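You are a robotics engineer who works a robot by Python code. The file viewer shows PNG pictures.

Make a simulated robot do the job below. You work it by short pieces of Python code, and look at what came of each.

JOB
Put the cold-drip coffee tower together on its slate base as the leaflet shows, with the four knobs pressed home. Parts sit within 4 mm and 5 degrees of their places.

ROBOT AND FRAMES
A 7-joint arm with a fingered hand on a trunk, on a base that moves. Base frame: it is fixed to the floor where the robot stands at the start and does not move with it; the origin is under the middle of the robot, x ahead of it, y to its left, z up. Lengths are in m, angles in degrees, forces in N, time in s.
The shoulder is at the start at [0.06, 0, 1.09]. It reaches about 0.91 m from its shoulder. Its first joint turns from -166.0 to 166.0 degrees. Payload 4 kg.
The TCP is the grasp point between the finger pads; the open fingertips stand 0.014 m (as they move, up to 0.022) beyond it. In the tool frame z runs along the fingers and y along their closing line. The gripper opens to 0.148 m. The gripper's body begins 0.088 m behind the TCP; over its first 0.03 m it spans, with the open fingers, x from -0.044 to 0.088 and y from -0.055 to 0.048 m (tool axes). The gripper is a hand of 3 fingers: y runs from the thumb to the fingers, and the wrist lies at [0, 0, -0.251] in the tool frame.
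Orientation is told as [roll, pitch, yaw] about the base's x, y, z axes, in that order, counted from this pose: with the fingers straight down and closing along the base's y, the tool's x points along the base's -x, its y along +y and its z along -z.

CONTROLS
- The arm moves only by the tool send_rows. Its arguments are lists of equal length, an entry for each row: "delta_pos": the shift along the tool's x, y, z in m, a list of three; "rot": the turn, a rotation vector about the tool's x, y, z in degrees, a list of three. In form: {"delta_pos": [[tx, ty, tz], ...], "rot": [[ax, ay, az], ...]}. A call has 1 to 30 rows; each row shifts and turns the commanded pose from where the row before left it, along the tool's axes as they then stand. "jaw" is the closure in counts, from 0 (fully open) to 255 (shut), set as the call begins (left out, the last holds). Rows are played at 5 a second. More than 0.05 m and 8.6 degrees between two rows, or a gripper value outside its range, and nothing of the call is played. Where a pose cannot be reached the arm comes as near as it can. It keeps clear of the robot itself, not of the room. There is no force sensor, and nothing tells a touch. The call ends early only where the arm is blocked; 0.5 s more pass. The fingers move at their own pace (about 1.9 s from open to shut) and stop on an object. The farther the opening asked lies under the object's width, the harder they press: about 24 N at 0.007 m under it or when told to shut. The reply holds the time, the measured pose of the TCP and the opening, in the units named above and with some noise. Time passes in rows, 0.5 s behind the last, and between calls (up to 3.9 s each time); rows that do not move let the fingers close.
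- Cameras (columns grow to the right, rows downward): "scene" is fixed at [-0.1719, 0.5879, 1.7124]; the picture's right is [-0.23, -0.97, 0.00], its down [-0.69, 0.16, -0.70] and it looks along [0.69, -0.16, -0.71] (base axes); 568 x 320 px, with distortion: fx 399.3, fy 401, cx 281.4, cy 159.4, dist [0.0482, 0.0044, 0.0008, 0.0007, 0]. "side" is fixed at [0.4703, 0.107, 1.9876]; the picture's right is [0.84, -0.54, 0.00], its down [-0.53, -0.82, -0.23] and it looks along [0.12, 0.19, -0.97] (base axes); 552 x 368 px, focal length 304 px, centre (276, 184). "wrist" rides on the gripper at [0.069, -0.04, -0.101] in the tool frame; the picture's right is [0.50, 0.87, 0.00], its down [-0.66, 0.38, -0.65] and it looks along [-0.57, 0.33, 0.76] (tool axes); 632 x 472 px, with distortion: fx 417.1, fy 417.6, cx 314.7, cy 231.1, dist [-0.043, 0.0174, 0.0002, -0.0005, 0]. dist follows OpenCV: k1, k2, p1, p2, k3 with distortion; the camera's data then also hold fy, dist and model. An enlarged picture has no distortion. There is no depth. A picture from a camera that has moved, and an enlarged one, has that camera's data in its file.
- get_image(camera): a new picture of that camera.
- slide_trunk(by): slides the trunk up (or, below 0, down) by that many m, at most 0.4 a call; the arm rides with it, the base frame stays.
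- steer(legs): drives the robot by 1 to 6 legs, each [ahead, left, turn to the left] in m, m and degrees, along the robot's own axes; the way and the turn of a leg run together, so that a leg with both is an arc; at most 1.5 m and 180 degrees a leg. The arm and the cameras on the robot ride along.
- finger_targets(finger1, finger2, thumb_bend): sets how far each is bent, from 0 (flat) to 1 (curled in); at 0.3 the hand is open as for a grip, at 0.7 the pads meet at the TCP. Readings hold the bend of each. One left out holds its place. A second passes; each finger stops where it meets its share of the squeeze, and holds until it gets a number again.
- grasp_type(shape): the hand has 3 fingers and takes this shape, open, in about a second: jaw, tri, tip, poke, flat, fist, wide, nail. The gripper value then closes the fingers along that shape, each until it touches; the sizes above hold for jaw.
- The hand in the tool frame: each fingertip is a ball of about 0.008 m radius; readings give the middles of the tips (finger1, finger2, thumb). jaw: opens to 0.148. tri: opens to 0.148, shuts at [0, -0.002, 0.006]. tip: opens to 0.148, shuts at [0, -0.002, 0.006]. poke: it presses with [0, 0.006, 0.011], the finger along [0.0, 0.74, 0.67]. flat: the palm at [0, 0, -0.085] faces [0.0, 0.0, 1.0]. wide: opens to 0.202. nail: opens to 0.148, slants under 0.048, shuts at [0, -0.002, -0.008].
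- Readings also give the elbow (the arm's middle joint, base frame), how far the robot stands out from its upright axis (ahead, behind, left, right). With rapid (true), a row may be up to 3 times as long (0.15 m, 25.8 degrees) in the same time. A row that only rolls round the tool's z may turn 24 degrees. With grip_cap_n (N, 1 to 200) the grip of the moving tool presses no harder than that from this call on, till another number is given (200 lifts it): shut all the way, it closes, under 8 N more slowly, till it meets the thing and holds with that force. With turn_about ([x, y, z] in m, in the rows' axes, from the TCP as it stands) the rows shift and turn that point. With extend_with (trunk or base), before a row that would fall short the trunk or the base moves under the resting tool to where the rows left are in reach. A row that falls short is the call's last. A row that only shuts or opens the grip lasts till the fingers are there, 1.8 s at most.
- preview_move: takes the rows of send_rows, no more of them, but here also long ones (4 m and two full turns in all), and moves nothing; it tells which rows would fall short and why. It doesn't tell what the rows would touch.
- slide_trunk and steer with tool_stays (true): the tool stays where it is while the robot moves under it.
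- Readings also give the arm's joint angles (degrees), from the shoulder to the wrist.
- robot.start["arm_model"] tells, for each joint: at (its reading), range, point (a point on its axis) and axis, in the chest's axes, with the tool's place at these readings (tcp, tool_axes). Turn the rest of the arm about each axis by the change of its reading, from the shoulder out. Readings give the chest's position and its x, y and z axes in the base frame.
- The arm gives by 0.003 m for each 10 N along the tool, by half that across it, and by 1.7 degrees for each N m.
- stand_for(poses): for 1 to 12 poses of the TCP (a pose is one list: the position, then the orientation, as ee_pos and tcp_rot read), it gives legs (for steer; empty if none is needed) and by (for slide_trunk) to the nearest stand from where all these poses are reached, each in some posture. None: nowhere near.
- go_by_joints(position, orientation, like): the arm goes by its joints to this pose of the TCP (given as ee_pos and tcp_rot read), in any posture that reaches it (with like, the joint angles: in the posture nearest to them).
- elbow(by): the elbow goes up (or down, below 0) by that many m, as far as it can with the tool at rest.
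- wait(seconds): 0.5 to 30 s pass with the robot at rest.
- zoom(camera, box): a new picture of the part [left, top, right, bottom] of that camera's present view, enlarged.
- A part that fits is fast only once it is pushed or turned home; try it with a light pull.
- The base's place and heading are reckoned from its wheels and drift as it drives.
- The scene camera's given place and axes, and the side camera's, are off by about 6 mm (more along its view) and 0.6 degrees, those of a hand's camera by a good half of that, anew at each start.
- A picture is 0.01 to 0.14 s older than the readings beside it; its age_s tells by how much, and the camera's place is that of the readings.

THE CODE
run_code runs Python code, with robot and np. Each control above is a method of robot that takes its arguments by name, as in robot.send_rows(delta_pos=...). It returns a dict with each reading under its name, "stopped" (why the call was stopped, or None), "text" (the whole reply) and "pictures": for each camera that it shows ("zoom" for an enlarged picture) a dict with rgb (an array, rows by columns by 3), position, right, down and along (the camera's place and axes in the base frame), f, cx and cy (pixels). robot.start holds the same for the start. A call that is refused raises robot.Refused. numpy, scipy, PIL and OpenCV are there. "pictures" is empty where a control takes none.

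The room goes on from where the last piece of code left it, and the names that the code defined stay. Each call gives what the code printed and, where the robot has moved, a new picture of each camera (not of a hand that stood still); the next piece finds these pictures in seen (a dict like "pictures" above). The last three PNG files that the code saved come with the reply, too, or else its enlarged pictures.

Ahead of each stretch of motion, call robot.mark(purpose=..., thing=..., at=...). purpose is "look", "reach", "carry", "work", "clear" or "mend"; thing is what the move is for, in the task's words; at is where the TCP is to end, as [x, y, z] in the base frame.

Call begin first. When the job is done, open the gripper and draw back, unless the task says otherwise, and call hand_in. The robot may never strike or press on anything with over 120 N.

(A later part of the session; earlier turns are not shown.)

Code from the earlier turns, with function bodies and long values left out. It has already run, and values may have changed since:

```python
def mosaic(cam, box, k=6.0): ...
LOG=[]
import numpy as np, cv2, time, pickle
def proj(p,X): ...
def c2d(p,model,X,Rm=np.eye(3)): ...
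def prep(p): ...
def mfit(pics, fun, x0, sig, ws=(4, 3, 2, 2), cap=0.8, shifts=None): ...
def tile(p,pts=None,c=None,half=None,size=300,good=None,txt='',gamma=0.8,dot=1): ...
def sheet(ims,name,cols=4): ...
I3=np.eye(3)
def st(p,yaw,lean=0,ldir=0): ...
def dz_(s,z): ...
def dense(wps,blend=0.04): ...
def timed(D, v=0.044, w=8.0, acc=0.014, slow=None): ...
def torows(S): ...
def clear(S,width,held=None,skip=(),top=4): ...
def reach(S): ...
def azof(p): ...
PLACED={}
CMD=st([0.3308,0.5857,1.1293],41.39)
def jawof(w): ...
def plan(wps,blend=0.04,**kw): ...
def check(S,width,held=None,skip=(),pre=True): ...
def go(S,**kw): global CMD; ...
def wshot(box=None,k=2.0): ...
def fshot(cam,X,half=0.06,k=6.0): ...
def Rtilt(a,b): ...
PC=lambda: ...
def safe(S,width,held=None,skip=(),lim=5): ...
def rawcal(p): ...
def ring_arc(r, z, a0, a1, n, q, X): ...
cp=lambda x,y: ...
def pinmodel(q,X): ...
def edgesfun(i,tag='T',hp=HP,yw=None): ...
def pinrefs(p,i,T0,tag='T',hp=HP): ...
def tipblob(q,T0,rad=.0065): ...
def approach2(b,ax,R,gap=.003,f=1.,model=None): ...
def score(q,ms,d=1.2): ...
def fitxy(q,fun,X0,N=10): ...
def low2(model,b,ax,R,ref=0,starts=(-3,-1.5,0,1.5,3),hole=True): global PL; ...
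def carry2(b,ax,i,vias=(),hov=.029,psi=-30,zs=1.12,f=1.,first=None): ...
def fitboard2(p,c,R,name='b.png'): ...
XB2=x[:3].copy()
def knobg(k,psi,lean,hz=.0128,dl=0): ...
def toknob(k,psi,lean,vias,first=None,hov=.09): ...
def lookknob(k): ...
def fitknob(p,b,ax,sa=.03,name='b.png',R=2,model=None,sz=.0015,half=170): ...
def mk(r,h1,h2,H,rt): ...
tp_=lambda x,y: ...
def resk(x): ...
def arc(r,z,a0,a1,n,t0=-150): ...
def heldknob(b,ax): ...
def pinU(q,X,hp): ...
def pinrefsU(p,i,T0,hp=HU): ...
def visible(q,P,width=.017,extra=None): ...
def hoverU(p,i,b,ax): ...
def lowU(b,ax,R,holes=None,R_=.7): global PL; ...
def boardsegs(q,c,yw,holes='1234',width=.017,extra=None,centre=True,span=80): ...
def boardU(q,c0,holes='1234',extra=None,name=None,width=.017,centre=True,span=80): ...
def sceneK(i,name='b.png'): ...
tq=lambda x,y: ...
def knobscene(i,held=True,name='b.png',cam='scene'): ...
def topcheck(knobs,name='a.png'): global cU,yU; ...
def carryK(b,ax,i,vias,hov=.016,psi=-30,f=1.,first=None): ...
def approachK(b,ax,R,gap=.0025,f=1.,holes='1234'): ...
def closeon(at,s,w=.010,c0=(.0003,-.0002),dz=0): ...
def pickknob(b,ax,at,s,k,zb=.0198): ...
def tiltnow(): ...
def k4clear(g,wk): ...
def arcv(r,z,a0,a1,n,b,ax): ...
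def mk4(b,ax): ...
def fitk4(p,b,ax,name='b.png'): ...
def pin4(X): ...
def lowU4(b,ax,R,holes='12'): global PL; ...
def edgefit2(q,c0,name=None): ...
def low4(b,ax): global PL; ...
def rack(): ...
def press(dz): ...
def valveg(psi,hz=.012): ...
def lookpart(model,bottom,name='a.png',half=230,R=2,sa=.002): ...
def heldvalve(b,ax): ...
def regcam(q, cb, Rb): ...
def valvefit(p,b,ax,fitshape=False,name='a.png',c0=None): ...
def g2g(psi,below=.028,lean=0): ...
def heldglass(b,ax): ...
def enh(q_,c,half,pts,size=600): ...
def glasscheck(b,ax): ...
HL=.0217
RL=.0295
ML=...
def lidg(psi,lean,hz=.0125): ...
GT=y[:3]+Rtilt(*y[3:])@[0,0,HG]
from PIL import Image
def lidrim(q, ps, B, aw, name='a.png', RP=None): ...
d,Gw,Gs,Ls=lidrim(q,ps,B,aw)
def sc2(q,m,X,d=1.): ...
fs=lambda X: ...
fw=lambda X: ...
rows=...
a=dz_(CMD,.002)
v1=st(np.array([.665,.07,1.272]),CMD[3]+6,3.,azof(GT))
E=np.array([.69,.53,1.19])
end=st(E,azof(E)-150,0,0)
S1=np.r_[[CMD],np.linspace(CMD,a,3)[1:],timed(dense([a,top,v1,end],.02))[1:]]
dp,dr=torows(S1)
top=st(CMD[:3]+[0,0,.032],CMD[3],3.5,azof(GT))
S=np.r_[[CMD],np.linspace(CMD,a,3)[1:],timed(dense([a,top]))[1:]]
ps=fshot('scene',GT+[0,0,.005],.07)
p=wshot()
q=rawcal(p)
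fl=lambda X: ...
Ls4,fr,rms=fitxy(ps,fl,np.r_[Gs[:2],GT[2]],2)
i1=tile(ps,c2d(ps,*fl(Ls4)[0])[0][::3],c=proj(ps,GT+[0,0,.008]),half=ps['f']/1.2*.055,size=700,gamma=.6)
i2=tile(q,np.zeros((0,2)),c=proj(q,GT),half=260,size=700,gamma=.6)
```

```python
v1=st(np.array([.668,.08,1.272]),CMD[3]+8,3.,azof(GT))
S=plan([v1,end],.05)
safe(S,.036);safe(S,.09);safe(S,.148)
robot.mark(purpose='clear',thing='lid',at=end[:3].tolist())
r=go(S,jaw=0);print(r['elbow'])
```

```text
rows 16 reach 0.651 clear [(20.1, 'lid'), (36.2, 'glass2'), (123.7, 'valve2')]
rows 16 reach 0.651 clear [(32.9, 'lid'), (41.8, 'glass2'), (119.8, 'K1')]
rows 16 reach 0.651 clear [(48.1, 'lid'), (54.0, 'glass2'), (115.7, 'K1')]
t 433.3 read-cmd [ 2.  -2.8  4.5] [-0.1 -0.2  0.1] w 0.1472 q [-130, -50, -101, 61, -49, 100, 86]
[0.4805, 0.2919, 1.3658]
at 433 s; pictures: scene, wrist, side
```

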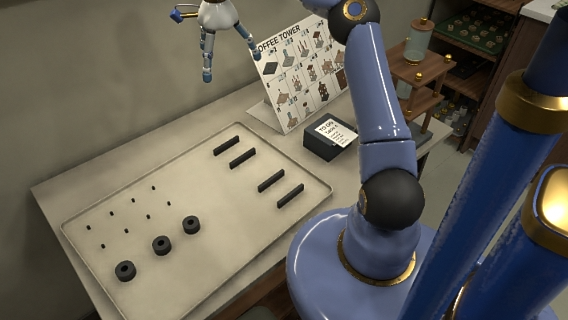

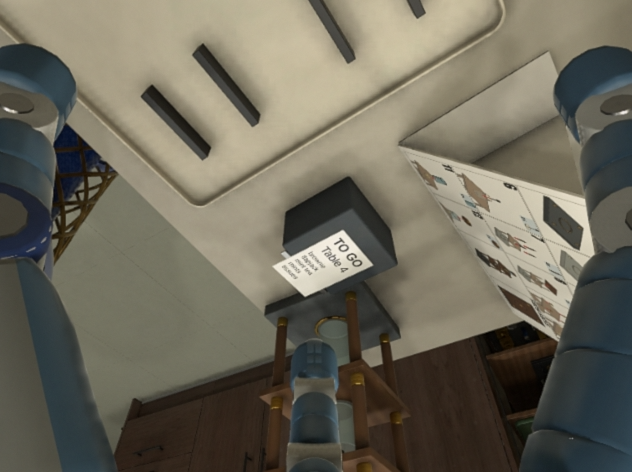

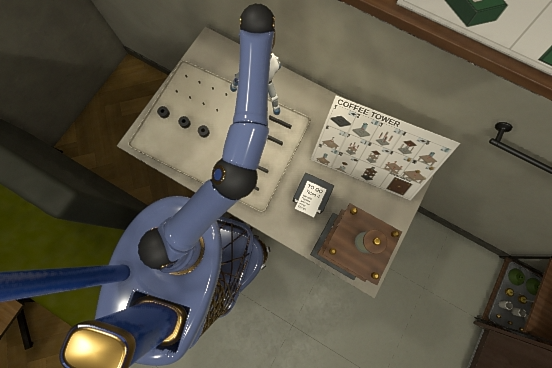

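```python
pt=fshot('side',XB2+[0,0,.03],.15);ps=fshot('scene',XB2+[0,0,-.06],.26);prep(pt);prep(ps)
pw=wshot([200,250,460,472],3.0)
Image.fromarray(np.ascontiguousarray(pw['rgb'][::-1,::-1])).save('w.png')
sheet([tile(ps,np.zeros((0,2)),c=proj(ps,XB2+[0,0,-.06]),half=ps['rgb'].shape[0]*.5,size=800,gamma=.65),tile(pt,np.zeros((0,2)),c=proj(pt,XB2+[0,0,.03]),half=pt['rgb'].shape[0]*.5,size=800,gamma=.65)],'t.png')
x=topcheck('1234');rack()
```

```text
board [0.6979 0.0011 1.105 ] [-0.14 -0.31  0.01] 0.76 0.38
knob 1 from hole [0.31 0.3  1.46] tilt [ 0.2 -0.1] 0.47
knob 2 from hole [0.41 0.39 0.84] tilt [ 0.2 -0. ] 0.71
knob 3 from hole [0.43 0.72 1.37] tilt [ 0.3 -0.2] 0.8
knob 4 from hole [0.26 0.3  1.03] tilt [ 0.3 -0.1] 0.76
corners moved [[0.0, -0.0, 0.2], [-0.1, -0.1, 0.2], [-0.0, 0.0, -0.1], [-0.1, -0.0, -0.0]] 0.65
at 433 s; pictures: w.png, t.png, a.png
```

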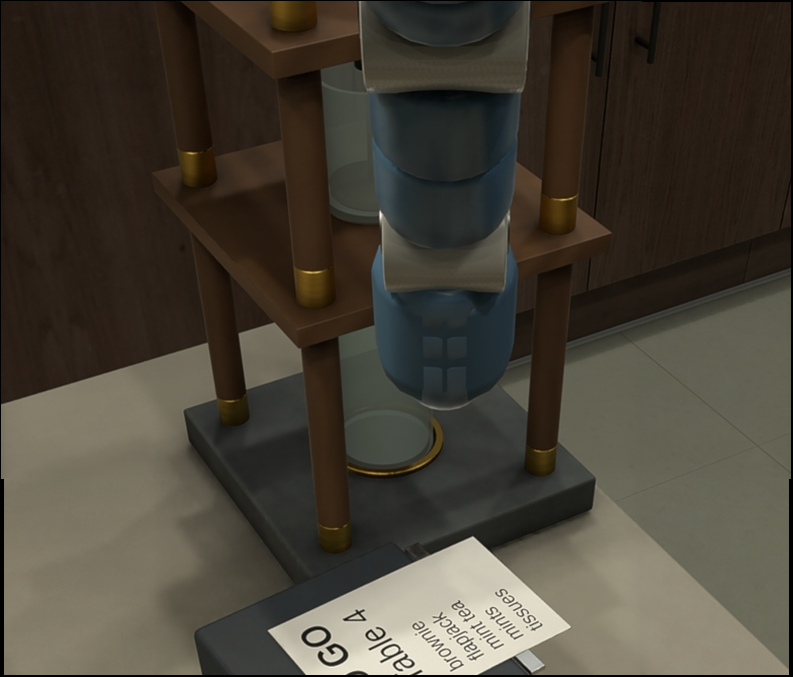

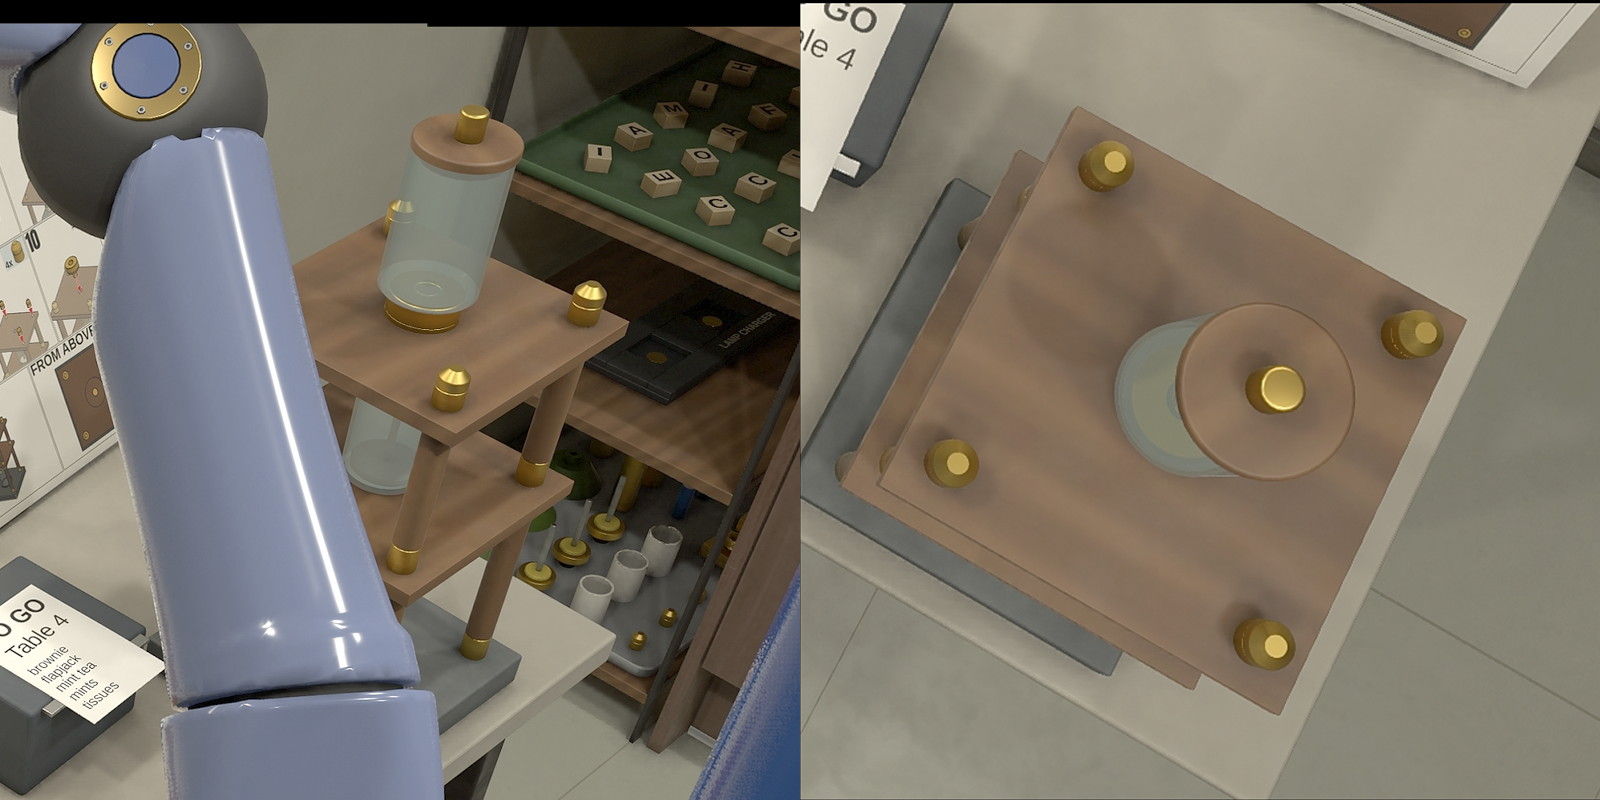

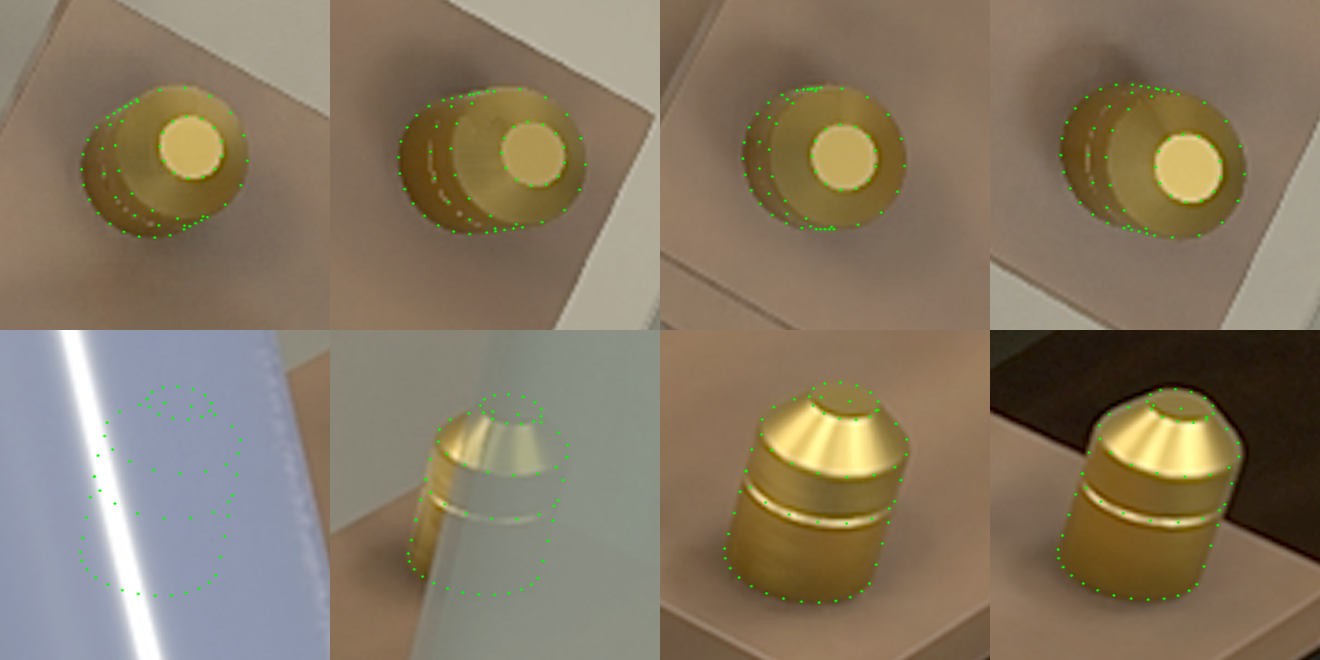

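```python
pt=fshot('side',GT,.06);ps=fshot('scene',GT,.06);prep(pt);prep(ps)
f=lambda y:[(ML,y[:3],Rtilt(*y[3:]))]
y,sd,fr,rms=mfit([pt,ps],f,[*GT,0,0],[.002,.002,.002,.03,.03],(4,3,2,1.5))
print('lid from rim centre',((y[:3]-GT)*1e3).round(2),'from board centre',((y[:2]-x[:2])*1e3).round(2),'tilt',np.degrees(y[3:]).round(2),round(fr,2),round(rms,2))
sheet([tile(q_,c2d(q_,*f(y)[0])[0][::2],c=proj(q_,GT+[0,0,.006]),half=q_['f']/np.linalg.norm(GT-q_['position'])*.045,size=500,gamma=.6) for q_ in(pt,ps)],'a.png')
pl=mosaic('side',[305,90,465,205],6.0);Image.fromarray(pl['rgb']).rotate(20,resample=Image.BICUBIC,expand=True).save('l.png')
```

```text
lid from rim centre [-0.94 -0.41  0.31] from board centre [-0.3  -0.35] tilt [-1.17  0.81] 0.69 0.32
at 433 s; pictures: a.png, l.png
```

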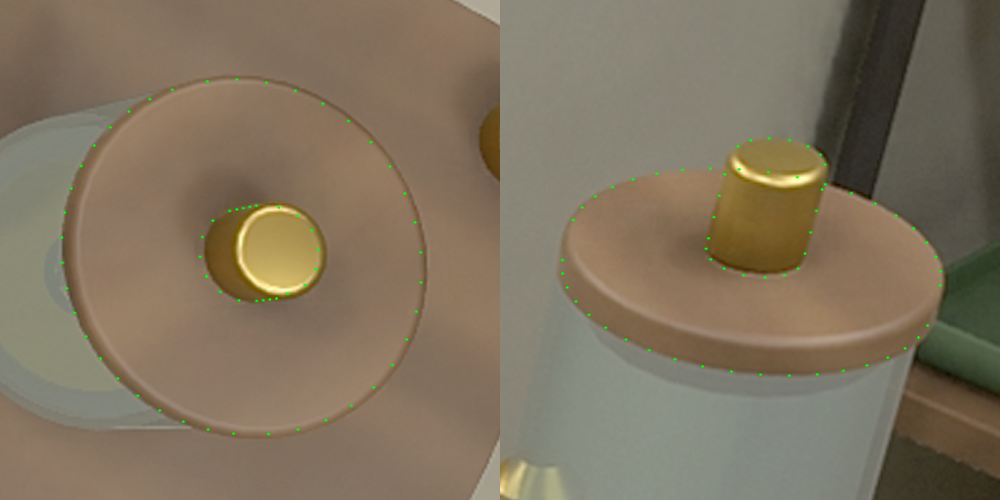

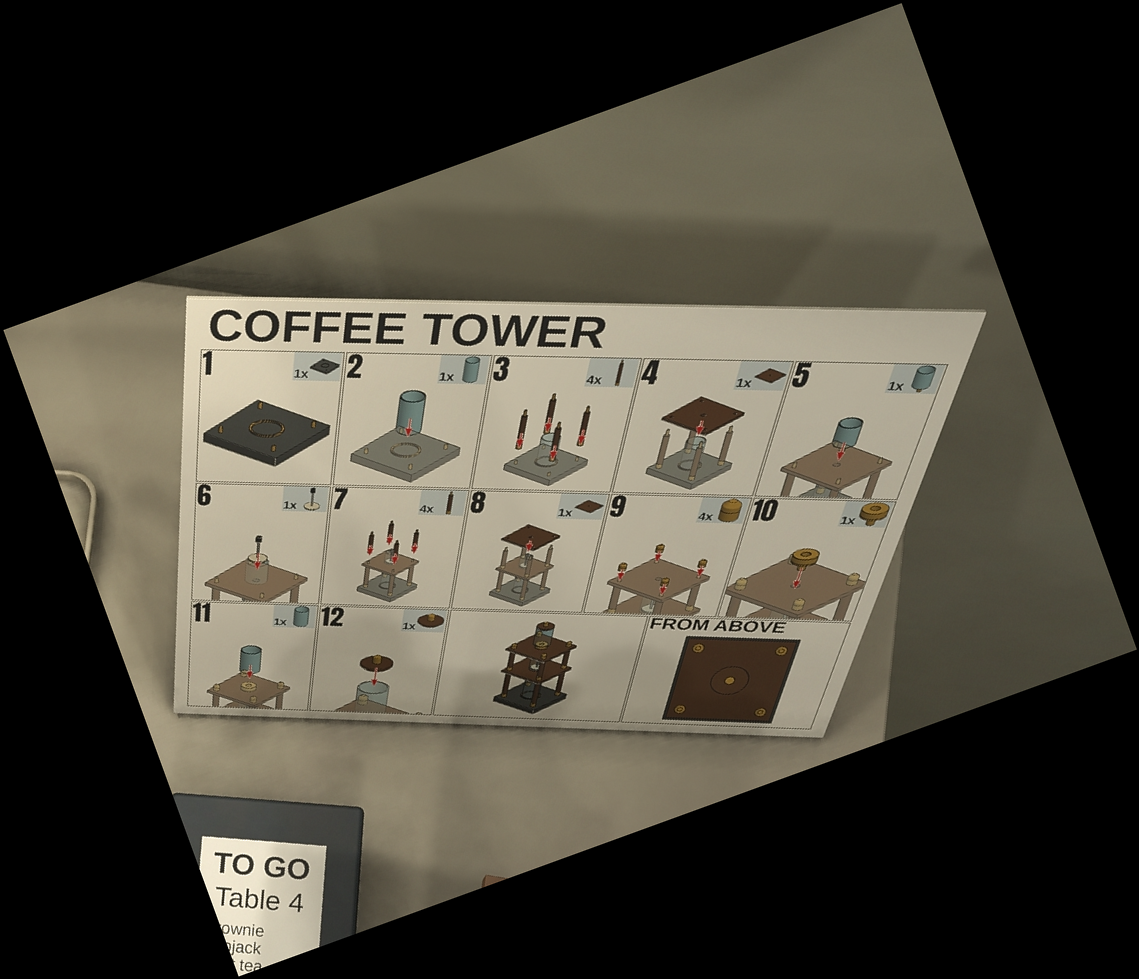

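Request:
hand_in()

```text
Handed in.
```

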